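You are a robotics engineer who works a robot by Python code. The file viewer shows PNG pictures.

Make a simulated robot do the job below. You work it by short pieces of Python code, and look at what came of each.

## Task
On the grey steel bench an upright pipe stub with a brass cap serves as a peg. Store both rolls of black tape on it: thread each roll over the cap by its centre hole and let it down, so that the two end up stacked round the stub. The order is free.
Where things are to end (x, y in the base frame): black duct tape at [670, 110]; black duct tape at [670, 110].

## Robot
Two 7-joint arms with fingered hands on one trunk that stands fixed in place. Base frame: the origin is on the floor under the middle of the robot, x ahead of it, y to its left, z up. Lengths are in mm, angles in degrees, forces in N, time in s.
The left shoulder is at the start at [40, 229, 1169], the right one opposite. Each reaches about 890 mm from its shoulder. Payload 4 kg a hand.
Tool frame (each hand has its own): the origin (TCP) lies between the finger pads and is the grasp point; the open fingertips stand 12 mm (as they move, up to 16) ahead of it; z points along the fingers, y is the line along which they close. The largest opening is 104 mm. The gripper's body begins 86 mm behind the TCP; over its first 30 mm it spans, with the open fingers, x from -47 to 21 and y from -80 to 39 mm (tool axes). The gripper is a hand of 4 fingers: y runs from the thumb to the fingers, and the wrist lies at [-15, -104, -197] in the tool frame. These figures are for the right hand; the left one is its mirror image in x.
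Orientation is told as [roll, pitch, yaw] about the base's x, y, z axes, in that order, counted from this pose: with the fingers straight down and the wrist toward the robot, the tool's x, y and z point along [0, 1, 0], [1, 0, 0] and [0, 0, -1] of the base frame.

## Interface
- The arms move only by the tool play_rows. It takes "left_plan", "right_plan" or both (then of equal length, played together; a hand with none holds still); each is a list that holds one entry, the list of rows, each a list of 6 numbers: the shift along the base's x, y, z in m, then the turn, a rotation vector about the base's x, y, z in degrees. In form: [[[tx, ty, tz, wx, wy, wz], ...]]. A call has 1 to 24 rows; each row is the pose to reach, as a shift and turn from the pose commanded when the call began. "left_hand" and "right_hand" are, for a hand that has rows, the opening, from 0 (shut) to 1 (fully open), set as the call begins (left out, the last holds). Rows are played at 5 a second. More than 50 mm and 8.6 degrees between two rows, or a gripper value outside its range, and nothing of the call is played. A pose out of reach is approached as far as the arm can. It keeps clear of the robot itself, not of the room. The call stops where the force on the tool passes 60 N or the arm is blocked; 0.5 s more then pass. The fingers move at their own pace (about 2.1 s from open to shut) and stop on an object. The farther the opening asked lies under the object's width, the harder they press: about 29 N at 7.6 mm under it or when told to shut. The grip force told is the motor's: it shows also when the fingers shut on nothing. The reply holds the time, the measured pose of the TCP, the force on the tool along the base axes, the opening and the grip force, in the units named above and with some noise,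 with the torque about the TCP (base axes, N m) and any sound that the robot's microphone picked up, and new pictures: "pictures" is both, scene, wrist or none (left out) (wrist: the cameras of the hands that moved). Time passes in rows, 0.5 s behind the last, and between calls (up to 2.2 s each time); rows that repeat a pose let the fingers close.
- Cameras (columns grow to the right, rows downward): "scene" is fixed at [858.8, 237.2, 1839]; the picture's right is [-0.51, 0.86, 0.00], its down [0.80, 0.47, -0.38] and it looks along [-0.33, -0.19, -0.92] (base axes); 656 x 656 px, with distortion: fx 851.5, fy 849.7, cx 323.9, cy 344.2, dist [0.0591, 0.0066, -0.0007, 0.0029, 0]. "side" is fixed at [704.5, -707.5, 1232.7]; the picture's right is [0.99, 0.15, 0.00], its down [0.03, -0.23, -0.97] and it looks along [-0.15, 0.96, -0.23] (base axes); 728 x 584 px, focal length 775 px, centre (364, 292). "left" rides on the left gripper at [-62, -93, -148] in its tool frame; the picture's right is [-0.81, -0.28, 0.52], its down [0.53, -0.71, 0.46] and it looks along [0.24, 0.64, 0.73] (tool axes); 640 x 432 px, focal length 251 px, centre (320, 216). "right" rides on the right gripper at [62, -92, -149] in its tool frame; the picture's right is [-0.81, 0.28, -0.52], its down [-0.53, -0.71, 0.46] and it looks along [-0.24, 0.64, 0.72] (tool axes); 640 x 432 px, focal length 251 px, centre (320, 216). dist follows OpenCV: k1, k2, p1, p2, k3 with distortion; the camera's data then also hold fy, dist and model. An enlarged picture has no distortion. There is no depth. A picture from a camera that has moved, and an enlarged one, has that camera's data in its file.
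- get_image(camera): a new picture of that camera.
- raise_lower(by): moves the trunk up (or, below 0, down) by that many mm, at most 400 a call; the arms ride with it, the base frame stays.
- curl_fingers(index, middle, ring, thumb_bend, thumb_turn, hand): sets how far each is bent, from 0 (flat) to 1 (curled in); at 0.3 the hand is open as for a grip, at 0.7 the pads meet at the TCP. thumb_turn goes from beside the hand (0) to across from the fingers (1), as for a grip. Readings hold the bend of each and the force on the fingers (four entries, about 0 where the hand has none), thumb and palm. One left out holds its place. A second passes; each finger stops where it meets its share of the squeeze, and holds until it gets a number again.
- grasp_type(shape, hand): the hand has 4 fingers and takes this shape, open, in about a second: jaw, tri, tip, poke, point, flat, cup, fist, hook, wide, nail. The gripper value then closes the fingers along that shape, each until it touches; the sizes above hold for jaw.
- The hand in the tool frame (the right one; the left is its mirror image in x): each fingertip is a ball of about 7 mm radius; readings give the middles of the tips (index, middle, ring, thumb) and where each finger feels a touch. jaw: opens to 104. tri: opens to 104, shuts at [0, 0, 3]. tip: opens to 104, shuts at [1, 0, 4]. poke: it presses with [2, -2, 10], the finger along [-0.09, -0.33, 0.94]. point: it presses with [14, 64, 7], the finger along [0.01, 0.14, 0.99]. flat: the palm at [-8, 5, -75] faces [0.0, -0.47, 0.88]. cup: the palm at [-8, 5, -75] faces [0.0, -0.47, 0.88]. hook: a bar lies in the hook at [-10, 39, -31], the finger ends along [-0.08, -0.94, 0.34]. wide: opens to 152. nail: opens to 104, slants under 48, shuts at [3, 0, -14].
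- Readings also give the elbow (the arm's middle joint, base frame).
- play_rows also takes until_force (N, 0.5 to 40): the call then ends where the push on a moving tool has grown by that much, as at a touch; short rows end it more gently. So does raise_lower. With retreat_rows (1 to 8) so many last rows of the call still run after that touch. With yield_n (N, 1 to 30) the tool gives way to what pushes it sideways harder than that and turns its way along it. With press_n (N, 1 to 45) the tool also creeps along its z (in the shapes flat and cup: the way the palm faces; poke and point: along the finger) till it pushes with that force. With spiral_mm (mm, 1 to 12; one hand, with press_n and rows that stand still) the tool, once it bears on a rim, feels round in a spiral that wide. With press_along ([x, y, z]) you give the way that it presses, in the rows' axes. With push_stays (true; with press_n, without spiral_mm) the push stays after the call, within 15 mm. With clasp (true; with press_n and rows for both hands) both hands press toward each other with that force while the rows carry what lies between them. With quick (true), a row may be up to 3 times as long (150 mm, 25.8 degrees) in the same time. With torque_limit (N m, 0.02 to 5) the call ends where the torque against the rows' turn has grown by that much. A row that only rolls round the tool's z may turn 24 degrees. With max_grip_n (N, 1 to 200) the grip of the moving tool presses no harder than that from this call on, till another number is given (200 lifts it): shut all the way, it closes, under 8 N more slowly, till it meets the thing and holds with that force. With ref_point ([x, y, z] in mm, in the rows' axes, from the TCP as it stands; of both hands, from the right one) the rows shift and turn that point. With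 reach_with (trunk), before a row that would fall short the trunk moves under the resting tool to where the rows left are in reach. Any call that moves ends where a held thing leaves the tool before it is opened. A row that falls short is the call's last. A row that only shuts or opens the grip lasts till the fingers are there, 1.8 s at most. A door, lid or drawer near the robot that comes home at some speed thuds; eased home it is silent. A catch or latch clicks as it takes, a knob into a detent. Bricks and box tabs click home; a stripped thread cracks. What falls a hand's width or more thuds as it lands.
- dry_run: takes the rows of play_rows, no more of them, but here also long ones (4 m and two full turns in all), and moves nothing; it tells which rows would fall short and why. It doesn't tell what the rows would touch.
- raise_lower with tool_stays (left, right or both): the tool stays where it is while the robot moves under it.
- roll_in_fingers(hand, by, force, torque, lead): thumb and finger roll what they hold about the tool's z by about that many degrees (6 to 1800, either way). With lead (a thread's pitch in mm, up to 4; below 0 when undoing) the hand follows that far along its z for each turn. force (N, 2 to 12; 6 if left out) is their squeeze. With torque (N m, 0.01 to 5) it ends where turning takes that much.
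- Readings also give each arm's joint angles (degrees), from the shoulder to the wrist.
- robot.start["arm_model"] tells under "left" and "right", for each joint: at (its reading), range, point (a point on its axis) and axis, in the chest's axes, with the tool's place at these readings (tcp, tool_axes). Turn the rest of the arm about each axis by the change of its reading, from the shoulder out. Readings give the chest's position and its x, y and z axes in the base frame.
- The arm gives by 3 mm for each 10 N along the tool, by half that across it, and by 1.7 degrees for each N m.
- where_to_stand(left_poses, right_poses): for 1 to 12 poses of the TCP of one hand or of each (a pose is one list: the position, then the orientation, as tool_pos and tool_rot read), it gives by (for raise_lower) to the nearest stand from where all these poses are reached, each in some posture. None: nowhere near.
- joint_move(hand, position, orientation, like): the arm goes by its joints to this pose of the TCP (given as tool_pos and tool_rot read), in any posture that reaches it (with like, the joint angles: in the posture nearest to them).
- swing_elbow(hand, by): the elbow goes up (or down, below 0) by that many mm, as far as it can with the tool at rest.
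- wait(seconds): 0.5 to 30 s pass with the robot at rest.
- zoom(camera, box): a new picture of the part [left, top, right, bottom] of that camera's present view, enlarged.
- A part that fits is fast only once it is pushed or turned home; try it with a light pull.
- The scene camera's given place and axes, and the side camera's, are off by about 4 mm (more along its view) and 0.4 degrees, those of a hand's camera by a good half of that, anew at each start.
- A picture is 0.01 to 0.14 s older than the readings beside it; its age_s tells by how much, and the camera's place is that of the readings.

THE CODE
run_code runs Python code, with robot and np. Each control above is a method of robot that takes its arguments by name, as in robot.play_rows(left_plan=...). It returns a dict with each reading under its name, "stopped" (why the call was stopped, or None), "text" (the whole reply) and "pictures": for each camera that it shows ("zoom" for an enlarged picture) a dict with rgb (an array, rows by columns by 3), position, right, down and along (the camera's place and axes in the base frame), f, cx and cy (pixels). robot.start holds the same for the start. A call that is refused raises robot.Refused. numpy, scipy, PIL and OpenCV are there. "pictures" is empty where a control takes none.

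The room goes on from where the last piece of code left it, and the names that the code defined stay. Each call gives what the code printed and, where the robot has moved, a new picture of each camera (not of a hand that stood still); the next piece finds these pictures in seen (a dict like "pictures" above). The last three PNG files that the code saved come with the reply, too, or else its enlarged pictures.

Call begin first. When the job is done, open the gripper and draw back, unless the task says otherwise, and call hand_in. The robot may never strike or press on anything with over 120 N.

Request:
begin()

```text
The code runs in /workdir/runs/start0.
time: 0.0
left_tool_pos: [457.5, 252.8, 1144.6]
left_tool_rot: [0.3, 0.0, 0.1]
left_ft_force: [0.2, 0.2, -0.2]
left_ft_torque: [0.0, 0.0, 0.02]
left_gripper_width: 103.9
left_grip_force: 0.0
left_shape: jaw
left_bend: [0.3, 0.3, 0.3, 0.3, 0.97]
left_finger forces: [0.0, 0.1, 0.0, 0.1, 0.0, 0.0]
left_fingertips: [[-6.2, 58.1, 3.4], [12.2, 58.0, 4.2], [28.1, 60.2, -0.5], [-0.4, -59.3, 1.9]]
left_joint angles: [79.4, 56.3, -40.2, 127.7, 73.6, -109.9, 57.3]
left_elbow: [246.5, 502.2, 1154.8]
right_tool_pos: [605.6, -135.0, 1181.4]
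right_tool_rot: [-0.1, 0.1, 0.0]
right_ft_force: [0.3, -0.8, 0.1]
right_ft_torque: [-0.04, 0.02, 0.04]
right_gripper_width: 103.6
right_grip_force: 0.1
right_shape: jaw
right_bend: [0.3, 0.3, 0.3, 0.3, 0.97]
right_finger forces: [0.1, 0.0, 0.1, 0.1, 0.0, 0.0]
right_fingertips: [[6.7, 58.0, 3.4], [-11.4, 59.2, 4.1], [-28.2, 59.4, 0.0], [-0.3, -59.5, 2.1]]
right_joint angles: [95.3, 30.3, -60.0, 93.0, -117.8, 102.3, -127.8]
right_elbow: [348.9, -379.8, 1214.8]
trunk travel left (down, up): [-375.0, 132.0]
chest position: [16.6, 0.8, 1168.1]
chest axes: [[0.9999, -0.0002, -0.0137], [0.0002, 1.0, 0.0], [0.0137, 0.0, 0.9999]]
at 0 s; pictures: scene, right, left, side
```

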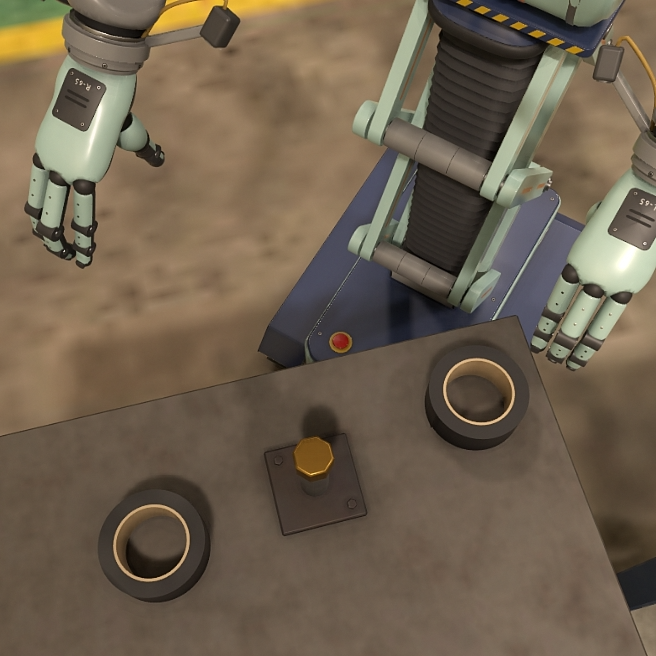

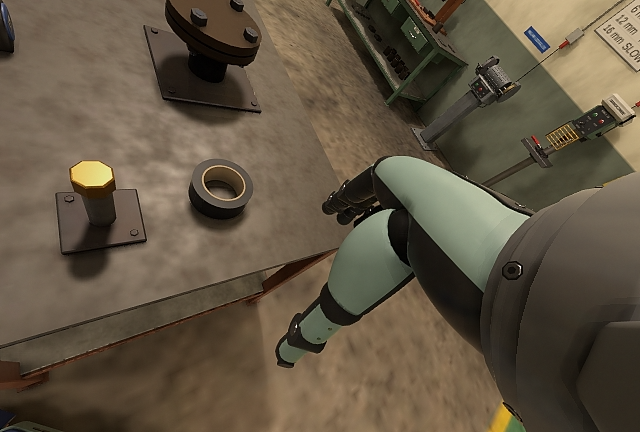

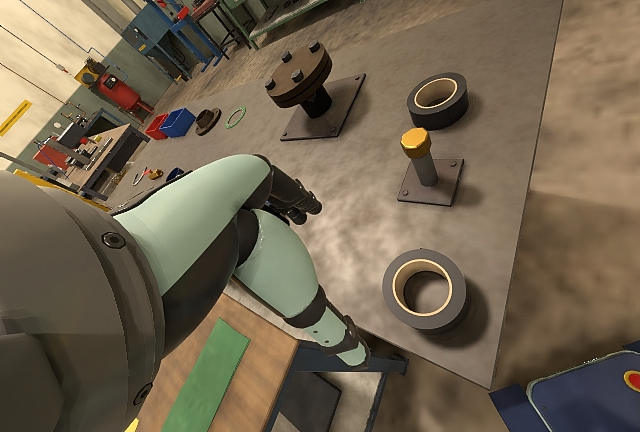

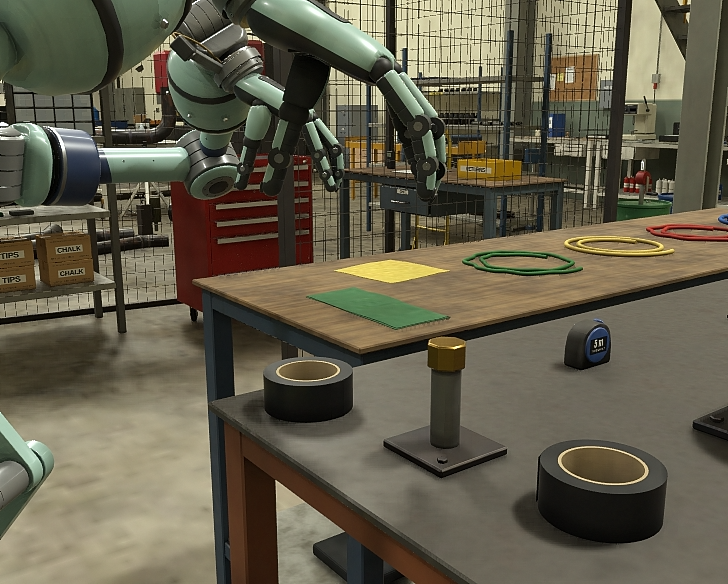

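```python
import json, cv2
from PIL import Image
S=robot.start
for k,v in S.items():
    if k not in('pictures','text'): print(k, v)
for c,p in S['pictures'].items():
    print(c,{k:(v if k!='rgb' else v.shape) for k,v in p.items()})
Z={}
Z['sA']=robot.zoom(camera='scene',box=[85,475,225,615])['pictures']['zoom']
Z['sB']=robot.zoom(camera='scene',box=[407,327,547,467])['pictures']['zoom']
Z['sP']=robot.zoom(camera='scene',box=[246,410,386,550])['pictures']['zoom']
for k in Z: print({kk:(v if kk!='rgb' else v.shape) for kk,v in Z[k].items()})
```

```text
stopped None
time 0.0
left_tool_pos [457.5, 252.8, 1144.6]
left_tool_rot [0.3, 0.0, 0.1]
left_ft_force [0.2, 0.2, -0.2]
left_ft_torque [0.0, 0.0, 0.02]
left_gripper_width 103.9
left_grip_force 0.0
left_shape jaw
left_bend [0.3, 0.3, 0.3, 0.3, 0.97]
left_finger forces [0.0, 0.1, 0.0, 0.1, 0.0, 0.0]
left_fingertips [[-6.2, 58.1, 3.4], [12.2, 58.0, 4.2], [28.1, 60.2, -0.5], [-0.4, -59.3, 1.9]]
left_joint angles [79.4, 56.3, -40.2, 127.7, 73.6, -109.9, 57.3]
left_elbow [246.5, 502.2, 1154.8]
right_tool_pos [605.6, -135.0, 1181.4]
right_tool_rot [-0.1, 0.1, 0.0]
right_ft_force [0.3, -0.8, 0.1]
right_ft_torque [-0.04, 0.02, 0.04]
right_gripper_width 103.6
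right_grip_force 0.1
right_shape jaw
right_bend [0.3, 0.3, 0.3, 0.3, 0.97]
right_finger forces [0.1, 0.0, 0.1, 0.1, 0.0, 0.0]
right_fingertips [[6.7, 58.0, 3.4], [-11.4, 59.2, 4.1], [-28.2, 59.4, 0.0], [-0.3, -59.5, 2.1]]
right_joint angles [95.3, 30.3, -60.0, 93.0, -117.8, 102.3, -127.8]
right_elbow [348.9, -379.8, 1214.8]
trunk travel left (down, up) [-375.0, 132.0]
chest position [16.6, 0.8, 1168.1]
chest axes [[0.9999, -0.0002, -0.0137], [0.0002, 1.0, 0.0], [0.0137, 0.0, 0.9999]]
arm_model {'left': {'at': [79.43, 56.26, -40.22, 127.74, 73.59, -109.89, 57.32], 'range': [[-66.0, 170.0], [-23.0, 147.0], [-147.0, 147.0], [2.0, 144.0], [-164.0, 164.0], [-115.0, 115.0], [-172.0, 172.0]], 'point': [[24.0, 157.9, 0.7], [24.0, 228.9, 0.7], [80.6, 314.8, -9.1], [232.7, 504.5, -11.7], [276.9, 437.8, 56.9], [316.8, 267.7, 181.5], [351.1, 267.9, 138.5]], 'axis': [[0.0, -1.0, 0.0], [0.17, 0.0, 0.9854], [-0.5473, -0.8316, 0.0944], [0.5159, -0.4241, -0.7443], [-0.1861, 0.7926, -0.5806], [-0.6564, -0.54, -0.5268], [-0.6242, -0.0034, 0.7812]], 'slides': [False, False, False, False, False, False, False], 'tcp': [426.8, 253.5, -12.8], 'tool_axes': [[-0.0022, 1.0, 0.0026], [0.9996, 0.0021, 0.0284], [0.0284, 0.0027, -0.9996]]}, 'right': {'at': [95.26, 30.29, -59.97, 93.04, -117.75, 102.31, -127.75], 'range': [[-66.0, 170.0], [-23.0, 147.0], [-147.0, 147.0], [2.0, 144.0], [-164.0, 164.0], [-115.0, 115.0], [-172.0, 172.0]], 'point': [[24.0, -157.9, 0.7], [24.0, -228.9, 0.7], [112.8, -281.1, 10.1], [331.5, -379.9, 48.5], [392.1, -316.0, 106.5], [464.1, -150.1, 221.9], [498.4, -150.3, 178.9]], 'axis': [[0.0, -1.0, 0.0], [0.1052, 0.0, -0.9945], [0.8587, -0.5044, 0.0908], [-0.3421, -0.4322, 0.8344], [0.3356, 0.7732, 0.5381], [-0.6174, 0.6119, -0.4943], [0.6236, -0.0023, -0.7817]], 'slides': [False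, False, False, False, False, False, False], 'tcp': [573.9, -135.6, 27.6], 'tool_axes': [[0.0011, 1.0, -0.0021], [0.9996, -0.001, 0.0276], [0.0276, -0.0021, -0.9996]]}}
scene {'position': array([ 858.8,  237.2, 1839. ]), 'right': array([-0.5075,  0.8617,  0.    ]), 'down': array([ 0.7958,  0.4687, -0.3835]), 'along': array([-0.3304, -0.1946, -0.9236]), 'f': 851.5, 'cx': 323.9, 'cy': 344.2, 'fy': 849.7, 'dist': array([ 0.0591,  0.0066, -0.0007,  0.0029,  0.    ]), 'model': 'radial', 'age_s': 0.053, 'rgb': (656, 656, 3)}
right {'position': array([ 514.4,  -73. , 1331.3]), 'right': array([ 0.2748, -0.8093,  0.5191]), 'down': array([-0.7139, -0.5335, -0.4535]), 'along': array([ 0.6439, -0.246 , -0.7244]), 'f': 250.6, 'cx': 320.0, 'cy': 216.0, 'age_s': 0.034, 'rgb': (432, 640, 3)}
left {'position': array([ 365.1,  190.2, 1292.3]), 'right': array([-0.2737, -0.8098, -0.5191]), 'down': array([-0.7137,  0.5326, -0.4548]), 'along': array([ 0.6448,  0.246 , -0.7237]), 'f': 250.6, 'cx': 320.0, 'cy': 216.0, 'age_s': 0.038, 'rgb': (432, 640, 3)}
side {'position': array([ 704.5, -707.5, 1232.7]), 'right': array([0.9883, 0.1527, 0.    ]), 'down': array([ 0.0349, -0.2258, -0.9735]), 'along': array([-0.1487,  0.9621, -0.2285]), 'f': 774.9, 'cx': 364.0, 'cy': 292.0, 'age_s': 0.053, 'rgb': (584, 728, 3)}
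{'position': array([ 858.8,  237.2, 1839. ]), 'right': array([-0.5075,  0.8617,  0.    ]), 'down': array([ 0.7958,  0.4687, -0.3835]), 'along': array([-0.3304, -0.1946, -0.9236]), 'f': 4004.2, 'cx': 1119.6, 'cy': -613.7, 'age_s': 0.053, 'rgb': (656, 656, 3)}
{'position': array([ 858.8,  237.2, 1839. ]), 'right': array([-0.5075,  0.8617,  0.    ]), 'down': array([ 0.7958,  0.4687, -0.3835]), 'along': array([-0.3304, -0.1946, -0.9236]), 'f': 3989.8, 'cx': -385.6, 'cy': 80.4, 'age_s': 0.053, 'rgb': (656, 656, 3)}
{'position': array([ 858.8,  237.2, 1839. ]), 'right': array([-0.5075,  0.8617,  0.    ]), 'down': array([ 0.7958,  0.4687, -0.3835]), 'along': array([-0.3304, -0.1946, -0.9236]), 'f': 3992.2, 'cx': 365.2, 'cy': -308.5, 'age_s': 0.053, 'rgb': (656, 656, 3)}
at 0 s; pictures: 002_zoom.png, 003_zoom.png, 004_zoom.png
```

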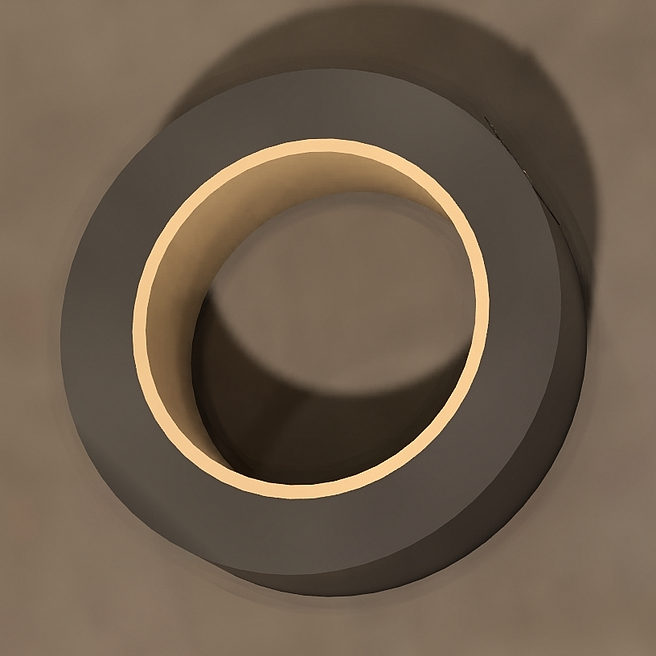

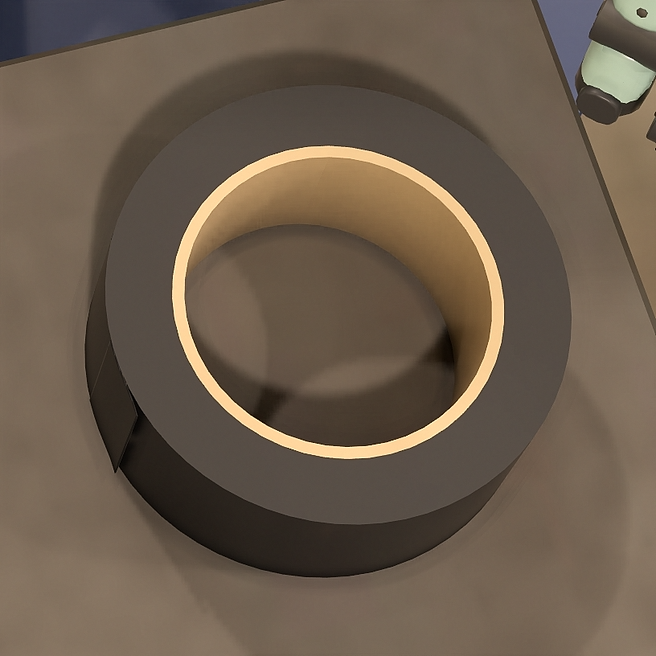

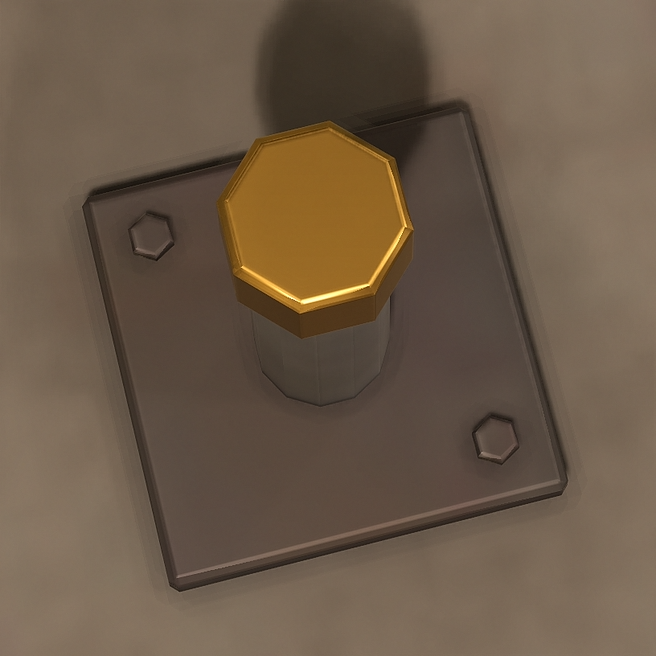

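```python
Z['dA']=robot.zoom(camera='side',box=[520,415,690,555])['pictures']['zoom']
Z['dB']=robot.zoom(camera='side',box=[240,335,380,445])['pictures']['zoom']
Z['dP']=robot.zoom(camera='side',box=[360,325,530,485])['pictures']['zoom']
for k in ['dA','dB','dP']: print({kk:(v if kk!='rgb' else v.shape) for kk,v in Z[k].items()})
```

```text
{'position': array([ 704.5, -707.5, 1232.7]), 'right': array([0.9883, 0.1527, 0.    ]), 'down': array([ 0.0349, -0.2258, -0.9735]), 'along': array([-0.1487,  0.9621, -0.2285]), 'f': 3232.5, 'cx': -641.3, 'cy': -513.1, 'age_s': 0.053, 'rgb': (584, 728, 3)}
{'position': array([ 704.5, -707.5, 1232.7]), 'right': array([0.9883, 0.1527, 0.    ]), 'down': array([ 0.0349, -0.2258, -0.9735]), 'along': array([-0.1487,  0.9621, -0.2285]), 'f': 4029.6, 'cx': 644.8, 'cy': -217.6, 'age_s': 0.053, 'rgb': (584, 728, 3)}
{'position': array([ 704.5, -707.5, 1232.7]), 'right': array([0.9883, 0.1527, 0.    ]), 'down': array([ 0.0349, -0.2258, -0.9735]), 'along': array([-0.1487,  0.9621, -0.2285]), 'f': 2828.5, 'cx': 68.3, 'cy': -120.5, 'age_s': 0.053, 'rgb': (584, 728, 3)}
at 0 s; pictures: 005_zoom.png, 006_zoom.png, 007_zoom.png
```

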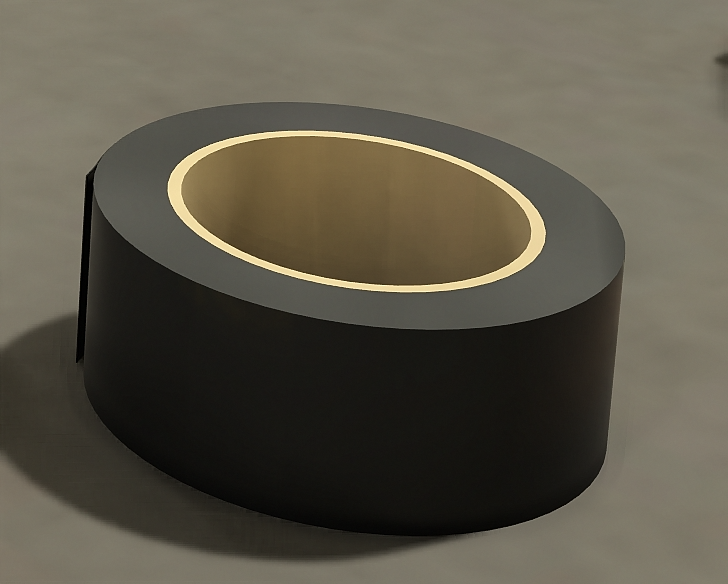

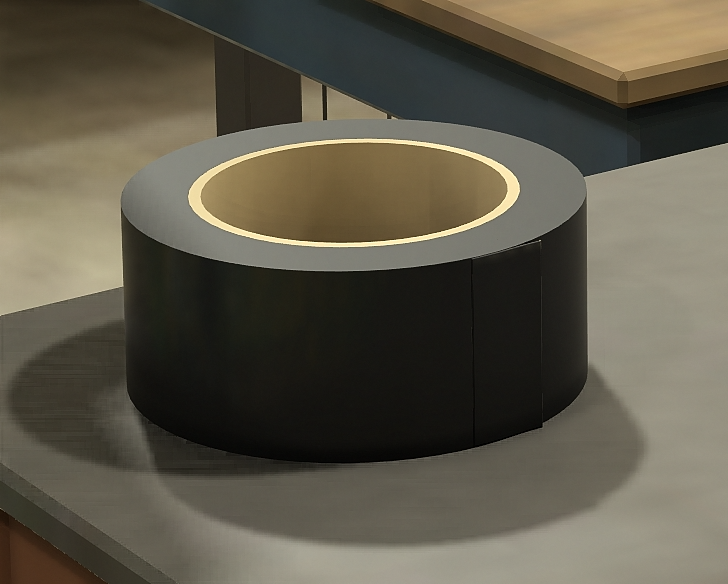

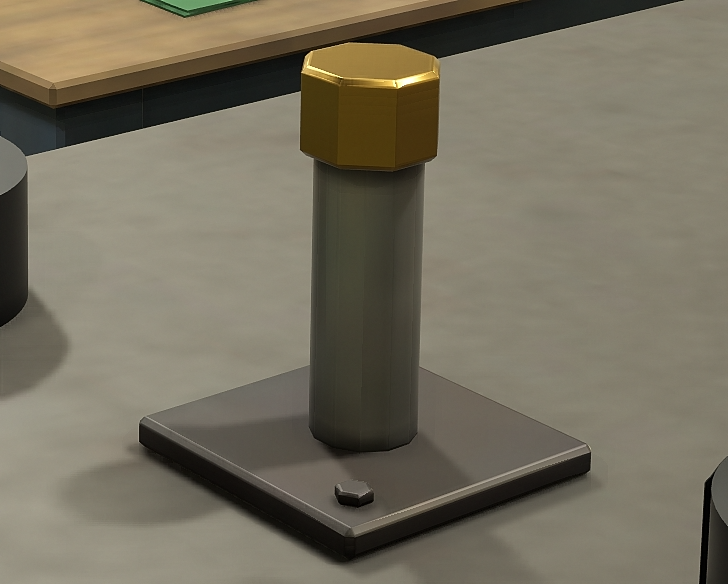

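```python
from scipy.optimize import least_squares
from scipy.spatial.transform import Rotation as Rot
def ray(c,u,v):
    x=(u-c['cx'])/c['f']; y=(v-c['cy'])/c.get('fy',c['f'])
    if c.get('dist') is not None:
        p=cv2.undistortPoints(np.array([[[x,y]]],float),np.eye(3),np.array(c['dist'],float))[0,0]; x,y=p
    d=np.array(c['along'])+x*np.array(c['right'])+y*np.array(c['down'])
    return np.array(c['position'],float), d/np.linalg.norm(d)
def proj(c,P):
    P=np.atleast_2d(P)-np.array(c['position'])
    X=np.stack([P@c['right'],P@c['down'],P@c['along']],1)
    x=X[:,0]/X[:,2]; y=X[:,1]/X[:,2]
    if c.get('dist') is not None:
        k1,k2,p1,p2,k3=c['dist']; r2=x*x+y*y; g=1+k1*r2+k2*r2**2+k3*r2**3
        x,y=x*g+2*p1*x*y+p2*(r2+2*x*x), y*g+p1*(r2+2*y*y)+2*p2*x*y
    return np.stack([c['cx']+c['f']*x,c['cy']+c.get('fy',c['f'])*y],1)
def tri(*obs):
    A=np.zeros((3,3));b=np.zeros(3);R=[]
    for c,u,v in obs:
        o,d=ray(c,u,v);M=np.eye(3)-np.outer(d,d);A+=M;b+=M@o;R.append((o,M))
    P=np.linalg.solve(A,b)
    return P.round(1),[round(float(np.linalg.norm(M@(P-o))),1) for o,M in R]
def onz(c,u,v,z):
    o,d=ray(c,u,v); return o+d*(z-o[2])/d[2]
def ring_contour(c,thr=200):
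    im=c['rgb'].astype(int)
    m=((im[...,0]>thr)&(im[...,1]>165)&(im[...,0]-im[...,2]>35)).astype(np.uint8)
    cs,_=cv2.findContours(m,cv2.RETR_EXTERNAL,cv2.CHAIN_APPROX_NONE)
    return max(cs,key=cv2.contourArea)[:,0,:].astype(float)
def circ(c,pts,z):
    P=np.array([onz(c,u,v,z) for u,v in pts])[:,:2]
    A=np.c_[2*P,np.ones(len(P))]; s=np.linalg.lstsq(A,(P**2).sum(1),rcond=None)[0]
    r=np.sqrt(s[2]+s[0]**2+s[1]**2)
    return s[:2],r,np.std(np.linalg.norm(P-s[:2],axis=1))
for n in 'AB':
    a=ring_contour(Z['s'+n]); b=ring_contour(Z['d'+n])
    ea=cv2.fitEllipse(a.astype(np.float32)); eb=cv2.fitEllipse(b.astype(np.float32))
    print(n,ea,eb)
    P,e=tri((Z['s'+n],*ea[0]),(Z['d'+n],*eb[0])); print(P,e)
    for z in (P[2]-5,P[2],P[2]+5):
        print(z,circ(Z['s'+n],a[::5],z),circ(Z['d'+n],b[::5],z))
print('cap',tri((Z['sP'],315,212),(Z['dP'],370,62)))
print('bolt',tri((Z['sP'],152,234),(Z['dP'],354,487)))
print('corner',tri((Z['sP'],90,203),(Z['dP'],350,530)))
print('corner',tri((Z['sP'],177,578),(Z['dP'],587,446)))
print('corner',tri((Z['sP'],463,110),(Z['dP'],143,418)))
sp=S['pictures']
print('cap', tri((sp['left'],415,139),(sp['right'],92,174),(Z['sP'],315,212),(Z['dP'],370,62)))
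```

```text
A ((310.3572082519531, 318.2981262207031), (342.83612060546875, 370.8067626953125), 41.18850326538086) ((356.1291809082031, 210.98623657226562), (152.5463104248047, 380.2010192871094), 98.21902465820312)
[822.3  -2.8 904.6] [2.8, 2.8]
899.6 (array([818.69041285,  -3.97896164]), np.float64(41.0425064501272), np.float64(0.06794238266509392)) (array([826.53846304,   9.77175327]), np.float64(41.665292430464255), np.float64(0.14829734575101405))
904.6 (array([818.90389798,  -2.69527545]), np.float64(40.82405580902468), np.float64(0.06758075618719446)) (array([824.7066038 ,  -0.99485966]), np.float64(41.039875251939435), np.float64(0.1460713273509425))
909.6 (array([819.11738312,  -1.41158926]), np.float64(40.60560516791654), np.float64(0.06721912970933079)) (array([822.87474455, -11.76147259]), np.float64(40.4144580734335), np.float64(0.14384530895108674))
B ((337.7132873535156, 301.90899658203125), (306.3424072265625, 335.5462341308594), 114.4413070678711) ((353.5156555175781, 192.49525451660156), (106.97566986083984, 330.4252624511719), 88.4054183959961)
[485.8 225.1 903.9] [1.2, 1.2]
898.9 (array([481.93748501, 224.57097117]), np.float64(41.13066134445128), np.float64(0.07459862315127753)) (array([483.55149297, 239.87291141]), np.float64(41.54081204726375), np.float64(0.22372394061887796))
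903.9 (array([483.94185963, 224.63813971]), np.float64(40.91190450291936), np.float64(0.0742018641726993)) (array([486.86108715, 225.68218476]), np.float64(40.91857100401576), np.float64(0.22037277314406845))
908.9 (array([485.94623424, 224.70530825]), np.float64(40.69314766138885), np.float64(0.07380510519412836)) (array([490.17068132, 211.4914581 ]), np.float64(40.29632996076493), np.float64(0.21702160566924084))
cap (array([667.8, 110.7, 985.8]), [1.9, 1.9])
bolt (array([667.8,  61.6, 871. ]), [2.5, 2.5])
corner (array([667.8,  43.2, 866.2]), [2.4, 2.4])
corner (array([736.2, 110.6, 866.5]), [2.5, 2.5])
corner (array([599.3, 111.8, 866. ]), [2.3, 2.3])
cap (array([668.2, 105.8, 986.1]), [5.6, 4.1, 5.5, 1.8])
at 0 s; pictures: none, as the robot has not moved
```

```python
zt=904.3
oa=np.array([(61,340),(330,69),(561,300),(290,574),(160,136),(485,120),(130,510),(480,490)],float)
print('A outer',circ(Z['sA'],oa[:4],zt))
ob=np.array([(105,290),(320,85),(571,320),(355,524)],float)
print('B outer',circ(Z['sB'],ob,zt))
print('A inner',circ(Z['sA'],np.array([(146,328),(322,152),(476,305),(298,485)],float),zt))
capv=np.array([(331,121),(396,158),(414,230),(376,292),(301,311),(234,275),(217,203),(256,139)],float)
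print('cap',circ(Z['sP'],capv,984))
# bottom of rolls
for z in (854,856,858,860):
    print(z,circ(Z['dB'],np.array([(128,395),(200,444),(350,463),(470,446),(540,428),(586,380)],float),z))
print('flange plate', tri((sp['left'],281,139),(sp['right'],163,98)), tri((sp['left'],339,136),(sp['right'],260,111)))
print('flange plate on z', onz(sp['left'],281,139,864),onz(sp['left'],339,136,864),onz(sp['left'],366,73,864),onz(sp['right'],163,98,864),onz(sp['right'],260,111,864),onz(sp['right'],144,26,864),onz(sp['side'],694,421,864))
print('table corner',onz(sp['scene'],518,316,857),onz(sp['scene'],0,436,857),onz(sp['scene'],647,655,857))
R0=np.array([[0,1,0],[1,0,0],[0,0,-1.]]).T
def Rm(rpy): return Rot.from_euler('xyz',rpy,degrees=True).as_matrix()@R0
for yaw in (-40,-30,-20,-10,0):
    r=robot.where_to_stand(right_poses=[[820,-2,892,45,0,yaw],[820,-2,1050,45,0,yaw],[669,111,1050,45,0,yaw],[669,111,907,45,0,yaw]])
    print('R',yaw,r['text'])
for yaw in (-20,0,15,30,45):
    r=robot.where_to_stand(left_poses=[[485,225,892,-45,0,yaw],[485,225,1050,-45,0,yaw],[669,111,1050,-45,0,yaw],[669,111,907,-45,0,yaw]])
    print('L',yaw,r['text'])
```

```text
A outer (array([818.82182983,  -2.56771584]), np.float64(57.45134612777073), np.float64(0.004367845328757463))
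B outer (array([484.12186692, 224.68572294]), np.float64(57.615275604602225), np.float64(0.01640578452553561))
A inner (array([818.92911161,  -2.57094485]), np.float64(37.90974431102362), np.float64(0.013157128186060383))
cap (array([665.96936761, 110.87184023]), np.float64(21.872568878119544), np.float64(0.1728632655291509))
854 (array([486.09410455, 229.84418314]), np.float64(58.405389300298616), np.float64(0.82577874595899))
856 (array([487.24755528, 224.89385738]), np.float64(58.09693728392817), np.float64(0.8214176223996632))
858 (array([488.40100601, 219.94353162]), np.float64(57.78848526755606), np.float64(0.8170564988402922))
860 (array([489.55445674, 214.99320585]), np.float64(57.4800332511791), np.float64(0.8126953752810305))
flange plate (array([1005.4,  285.2,  883.2]), [73.3, 73.3]) (array([2032.5,  223.4,  136.8]), [43.9, 43.9])
flange plate on z [1136.87416361  367.57185728  864.        ] [955.61730294 200.30572345 864.        ] [1132.04794228   32.06358811  864.        ] [965.94850055 213.297732   864.        ] [1136.75509474   48.53051051  864.        ] [1136.62219722  382.84583308  864.        ] [966.92840488 226.6502642  864.        ]
table corner [350.24557623 221.40612805 857.        ] [ 804.86389997 -241.35095715  857.        ] [643.16304715 509.6072614  857.        ]
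R -40 by: None
R -30 by: None
R -20 by: None
R -10 by: None
R 0 by: None
L -20 by: 0.0
L 0 by: 0.0
L 15 by: 0.0
L 30 by: 0.0
L 45 by: 0.0
at 0 s; pictures: scene, side
```

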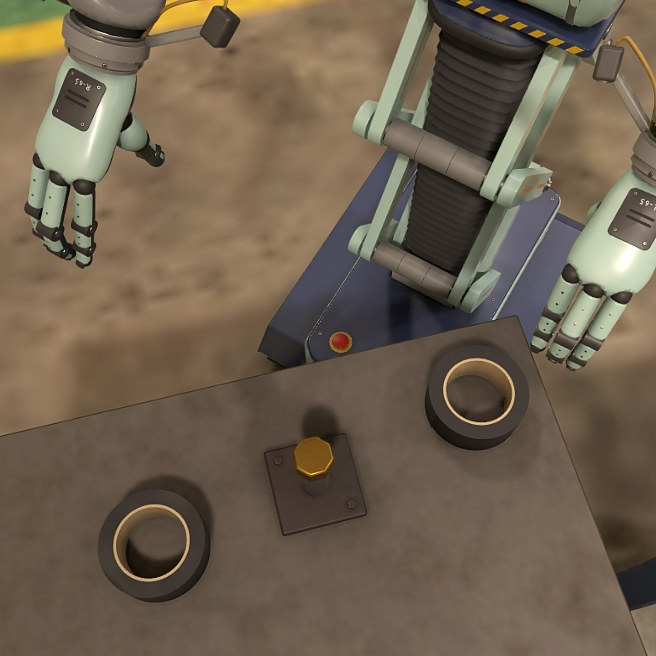

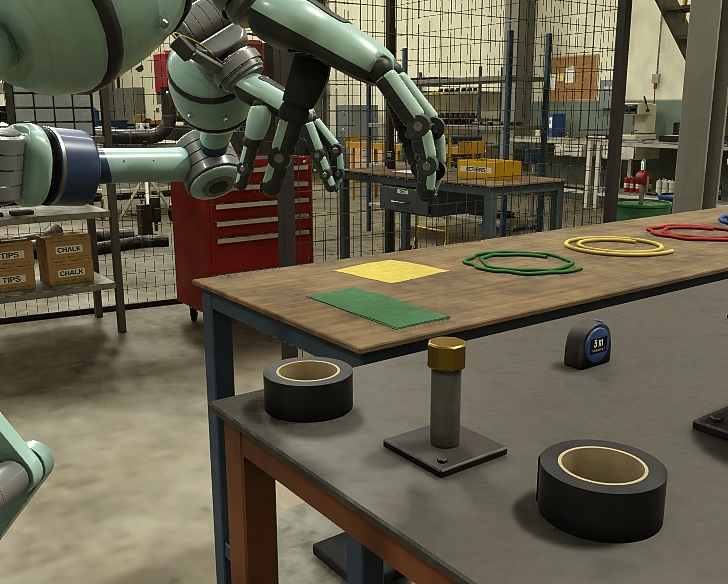

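```python
for roll in (30,45,55):
  for yaw in (-60,-45,-30,-15,0):
    a=robot.where_to_stand(right_poses=[[820,-2,892,roll,0,yaw]])['by']
    b=robot.where_to_stand(right_poses=[[669,111,955,roll,0,yaw]])['by']
    c=robot.where_to_stand(right_poses=[[669,111,1040,roll,0,yaw]])['by']
    print('R',roll,yaw,a,b,c)
for yaw in (0,15,30,45,60):
    print('L',yaw,robot.where_to_stand(left_poses=[[820,-2,892,-45,0,yaw]])['by'])
```

```text
R 30 -60 None 0.0 0.0
R 30 -45 None 0.0 0.0
R 30 -30 None 0.0 0.0
R 30 -15 None 0.0 0.0
R 30 0 None 0.0 0.0
R 45 -60 None -100.0 0.0
R 45 -45 None -100.0 0.0
R 45 -30 None -100.0 0.0
R 45 -15 None -100.0 0.0
R 45 0 None -100.0 0.0
R 55 -60 -200.0 -100.0 0.0
R 55 -45 -100.0 -100.0 0.0
R 55 -30 -100.0 0.0 0.0
R 55 -15 None -100.0 0.0
R 55 0 None -100.0 0.0
L 0 None
L 15 None
L 30 None
L 45 None
L 60 None
at 0 s; pictures: scene, side
```

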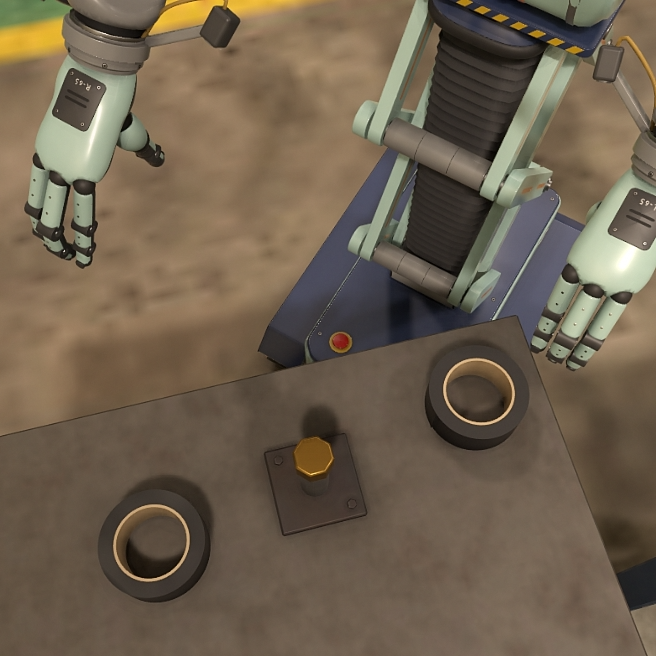

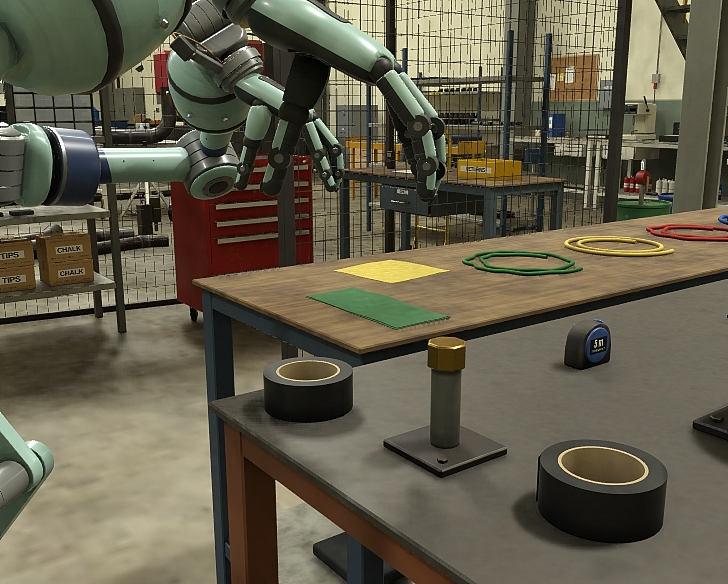

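```python
last={}
def upd(r):
    for k,v in r.items():
        if k not in('pictures','text'): last[k]=v
    return r
upd(S)
def pose(h): return np.array(last[h+'_tool_pos'],float), Rm(last[h+'_tool_rot'])
def show(r,h):
    print('stopped:',r.get('stopped'),'t',r.get('time'))
    for k in ('tool_pos','tool_rot','ft_force','ft_torque','gripper_width','grip_force','finger forces','fingertips','joint angles','elbow'):
        print('  ',k,r.get(h+'_'+k))
    for l in r['text'].split('\n'):
        if not l.startswith(('left_','right_','time','chest axes')) or 'touch' in l: print('  |',l)
def rows_to(h,p,rpy=None,step=25,astep=5,hold=0):
    p0,Ra=pose(h)
    d=(np.array(p,float)-p0)
    w=np.zeros(3) if rpy is None else Rot.from_matrix(Rm(rpy)@Ra.T).as_rotvec(degrees=True)
    n=int(max(1,np.ceil(np.linalg.norm(d)/step),np.ceil(np.linalg.norm(w)/astep)))
    n=min(n,24-hold)
    rows=[list(np.r_[d*(i/n)/1000,w*(i/n)]) for i in range(1,n+1)]
    return rows+[rows[-1]]*hold
def go(h,p,rpy=None,step=25,astep=5,hold=0,quiet=False,**kw):
    r=upd(robot.play_rows(**{h+'_plan':[rows_to(h,p,rpy,step,astep,hold)]},**kw))
    if not quiet: show(r,h)
    return r
def dry(h,p,rpy=None,step=25,astep=5):
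    print(robot.dry_run(**{h+'_plan':[rows_to(h,p,rpy,step,astep)]})['text'])
r=upd(robot.grasp_type(shape='wide',hand='left')); show(r,'left')
dry('left',[485,225,990],[-50,0,20])
dry('left',[485,225,892],[-50,0,20])
```

```text
stopped: None t 0.9
   tool_pos [457.2, 253.8, 1142.9]
   tool_rot [0.3, 0.1, 0.1]
   ft_force [-0.6, 0.5, -0.6]
   ft_torque [-0.01, -0.01, 0.03]
   gripper_width 149.8
   grip_force 0.0
   finger forces [0.0, 0.1, 0.0, 0.0, 0.0, 0.0]
   fingertips [[-6.6, 83.0, -13.6], [10.7, 79.7, -10.8], [27.9, 79.2, -12.8], [0.1, -82.9, -14.6]]
   joint angles [79.3, 56.3, -40.2, 127.9, 73.6, -109.9, 57.4]
   elbow [249.3, 505.8, 1155.2]
  | trunk travel left (down, up): [-375.0, 132.0]
  | chest position: [16.5, 0.8, 1168.1]
every row is in reach
left fingertips at the last pose, as now bent (base frame): [[559.0, 260.0, 1005.0], [554.0, 267.0, 990.0], [549.0, 278.0, 978.0], [402.0, 207.0, 1001.0]]
every row is in reach
left fingertips at the last pose, as now bent (base frame): [[559.0, 260.0, 907.0], [554.0, 267.0, 892.0], [549.0, 278.0, 880.0], [402.0, 207.0, 903.0]]
at 1 s; pictures: scene, left, side
```

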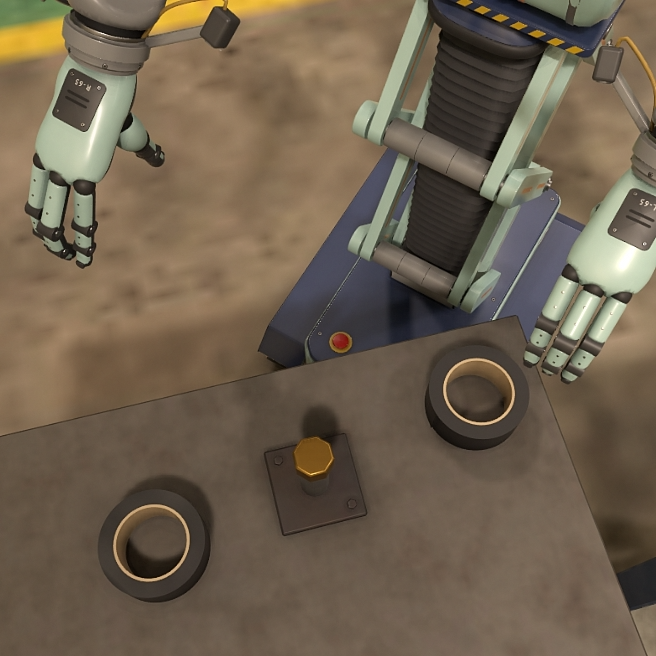

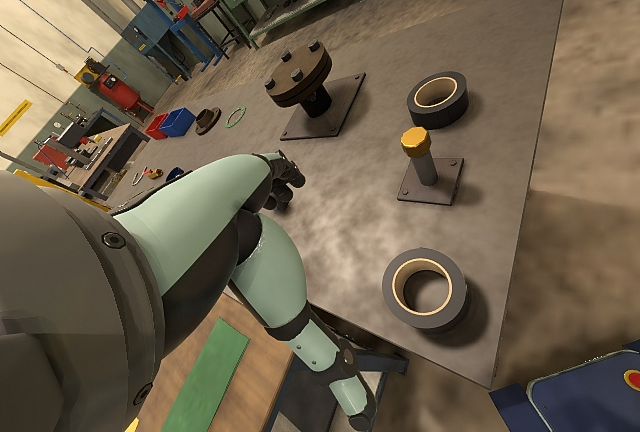

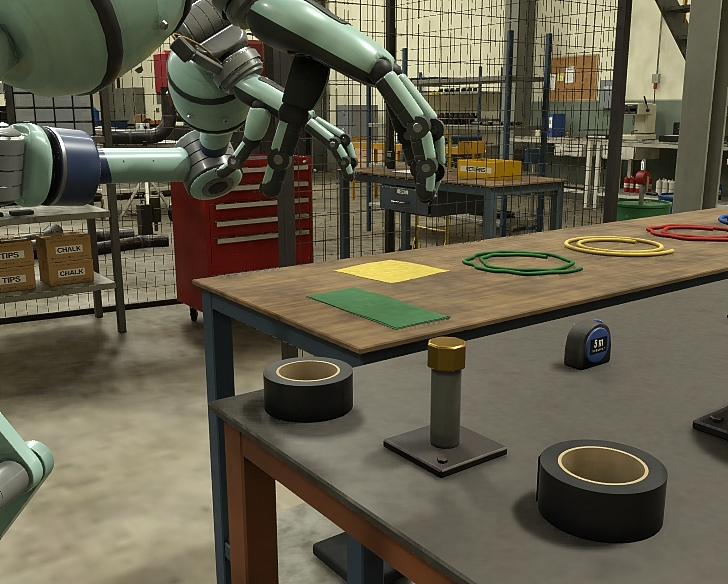

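```python
r=go('left',[485,225,985],[-50,0,20],step=20,astep=4,hold=2,left_hand=0.76)
r=go('left',[485,225,985],[-50,0,20],hold=4,left_hand=0.76)
```

```text
stopped: None t 5.0
   tool_pos [484.9, 225.5, 987.0]
   tool_rot [-49.9, 0.1, 19.9]
   ft_force [-0.5, 0.0, -0.3]
   ft_torque [0.0, 0.0, -0.03]
   gripper_width 115.4
   grip_force 0.0
   finger forces [0.1, 0.0, 0.0, 0.1, 0.0, 0.1]
   fingertips [[-5.7, 64.8, -0.8], [11.2, 64.6, 0.4], [27.8, 65.8, -2.6], [-0.1, -64.7, -0.8]]
   joint angles [27.7, 81.0, -36.3, 136.0, 42.2, -38.8, 106.2]
   elbow [94.8, 568.9, 1114.4]
  | left joints allow a turn about the tool's z of: [30.0, -100.0]
  | trunk travel left (down, up): [-375.0, 132.0]
  | chest position: [16.1, 0.2, 1163.5]
stopped: None t 6.0
   tool_pos [484.5, 224.9, 985.3]
   tool_rot [-49.9, 0.1, 19.9]
   ft_force [0.9, 0.0, -1.1]
   ft_torque [-0.02, -0.04, -0.01]
   gripper_width 115.4
   grip_force 0.1
   finger forces [0.0, 0.1, 0.1, 0.0, 0.0, 0.1]
   fingertips [[-5.7, 64.8, -0.8], [11.2, 64.6, 0.4], [27.8, 65.8, -2.6], [-0.1, -64.7, -0.8]]
   joint angles [27.2, 81.0, -36.3, 136.1, 41.6, -38.5, 106.6]
   elbow [94.8, 568.9, 1114.4]
  | left joints allow a turn about the tool's z of: [40.0, -100.0]
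  | trunk travel left (down, up): [-371.0, 136.0]
  | chest position: [16.2, 0.2, 1163.4]
at 6 s; pictures: scene, left, side
```

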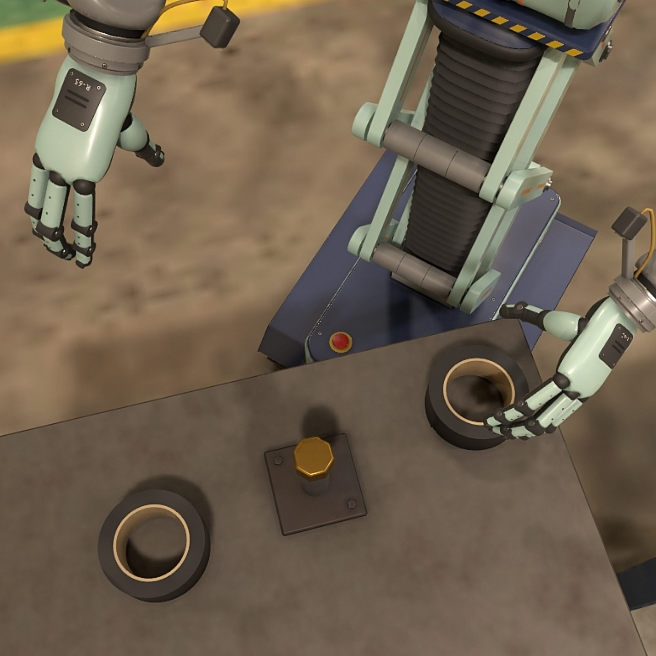

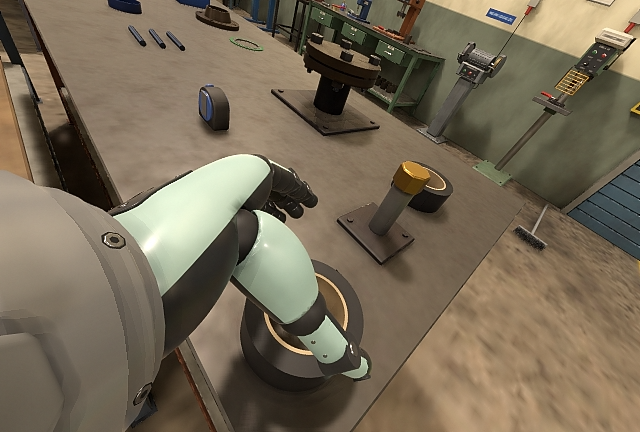

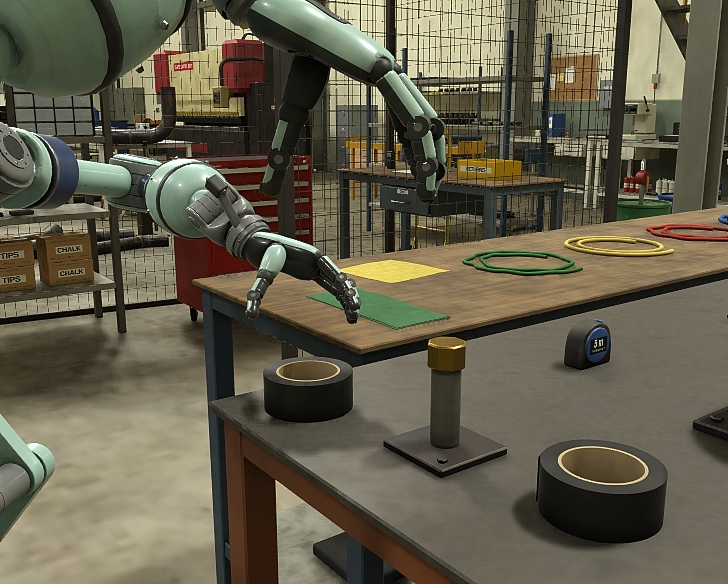

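```python
def tips(h):
    p,R=pose(h); return p+np.array(last[h+'_fingertips'])@R.T
def ring3(c,r,z,n=72):
    a=np.linspace(0,2*np.pi,n,endpoint=False); return np.c_[c[0]+r*np.cos(a),c[1]+r*np.sin(a),np.full(n,z)]
def overlay(c,name,pts=(),rings=(),balls=()):
    im=np.ascontiguousarray(c['rgb'].copy())
    for P in pts:
        for u,v in proj(c,P): cv2.circle(im,(int(round(u)),int(round(v))),3,(255,0,0),-1)
    for rg in rings:
        for u,v in proj(c,ring3(*rg)):
            if abs(u)<5000 and abs(v)<5000: cv2.circle(im,(int(round(u)),int(round(v))),1,(0,255,255),-1)
    for P in balls:
        u,v=proj(c,P)[0]; rr=7*c['f']/((P-c['position'])@c['along'])
        cv2.circle(im,(int(round(u)),int(round(v))),int(rr),(255,0,0),1)
    Image.fromarray(im).save(name)
T=tips('left'); print(T)
z1=robot.zoom(camera='scene',box=[420,290,590,460])['pictures']['zoom']
z2=robot.zoom(camera='side',box=[220,260,400,430])['pictures']['zoom']
z3=robot.zoom(camera='left',box=[220,150,480,410])['pictures']['zoom']
RG=[((485,225),41,904.3),((485,225),57.5,904.3),((668,111),21.8,984)]
overlay(z1,'o1.png',balls=T,rings=RG);overlay(z2,'o2.png',balls=T,rings=RG);overlay(z3,'o3.png',balls=T,rings=RG)
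```

```text
[[546.47999306 244.08258252 990.06224619]
 [542.87662257 253.37895646 976.36249609]
 [539.56671661 265.99274133 965.59509372]
 [423.47805581 203.39265924 986.00471289]]
at 6 s; pictures: o1.png, o2.png, o3.png
```

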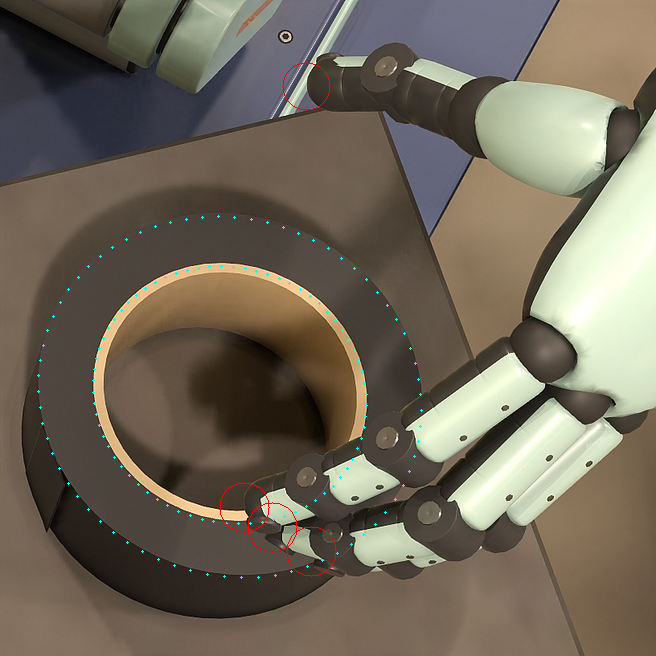

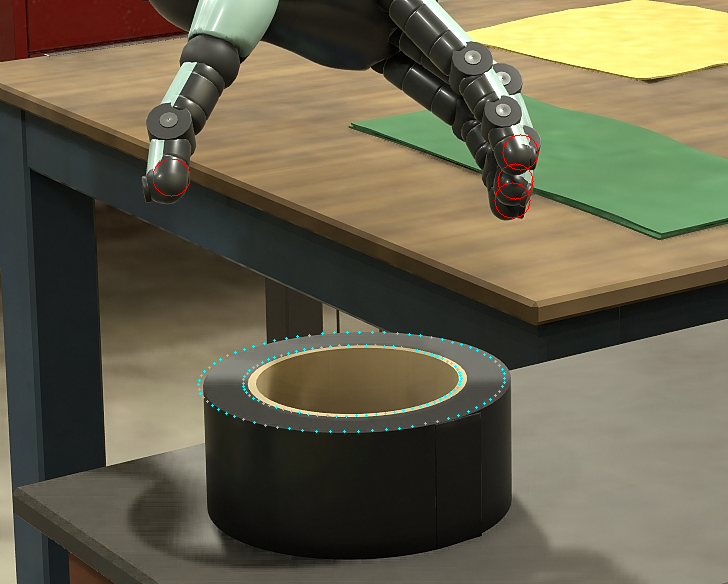

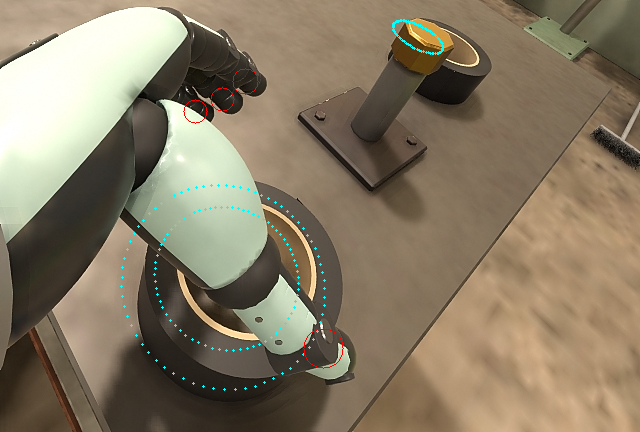

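```python
Z['z1'],Z['z2'],Z['z3']=z1,z2,z3
Z['lP']=robot.zoom(camera='left',box=[320,155,470,275])['pictures']['zoom']
Z['rP']=robot.zoom(camera='right',box=[40,135,270,275])['pictures']['zoom']
Z['sT']=robot.zoom(camera='scene',box=[20,130,180,290])['pictures']['zoom']
poseL1=pose('left'); poseR1=pose('right'); TL1=tips('left'); TR1=tips('right')
print(proj(Z['sT'],TR1))
```

```text
[[230.40347004 534.94987306]
 [159.96432461 502.72752435]
 [ 91.15237456 459.08748696]
 [518.78135466 118.7363751 ]]
at 6 s; pictures: 080_zoom.png, 081_zoom.png, 082_zoom.png
```

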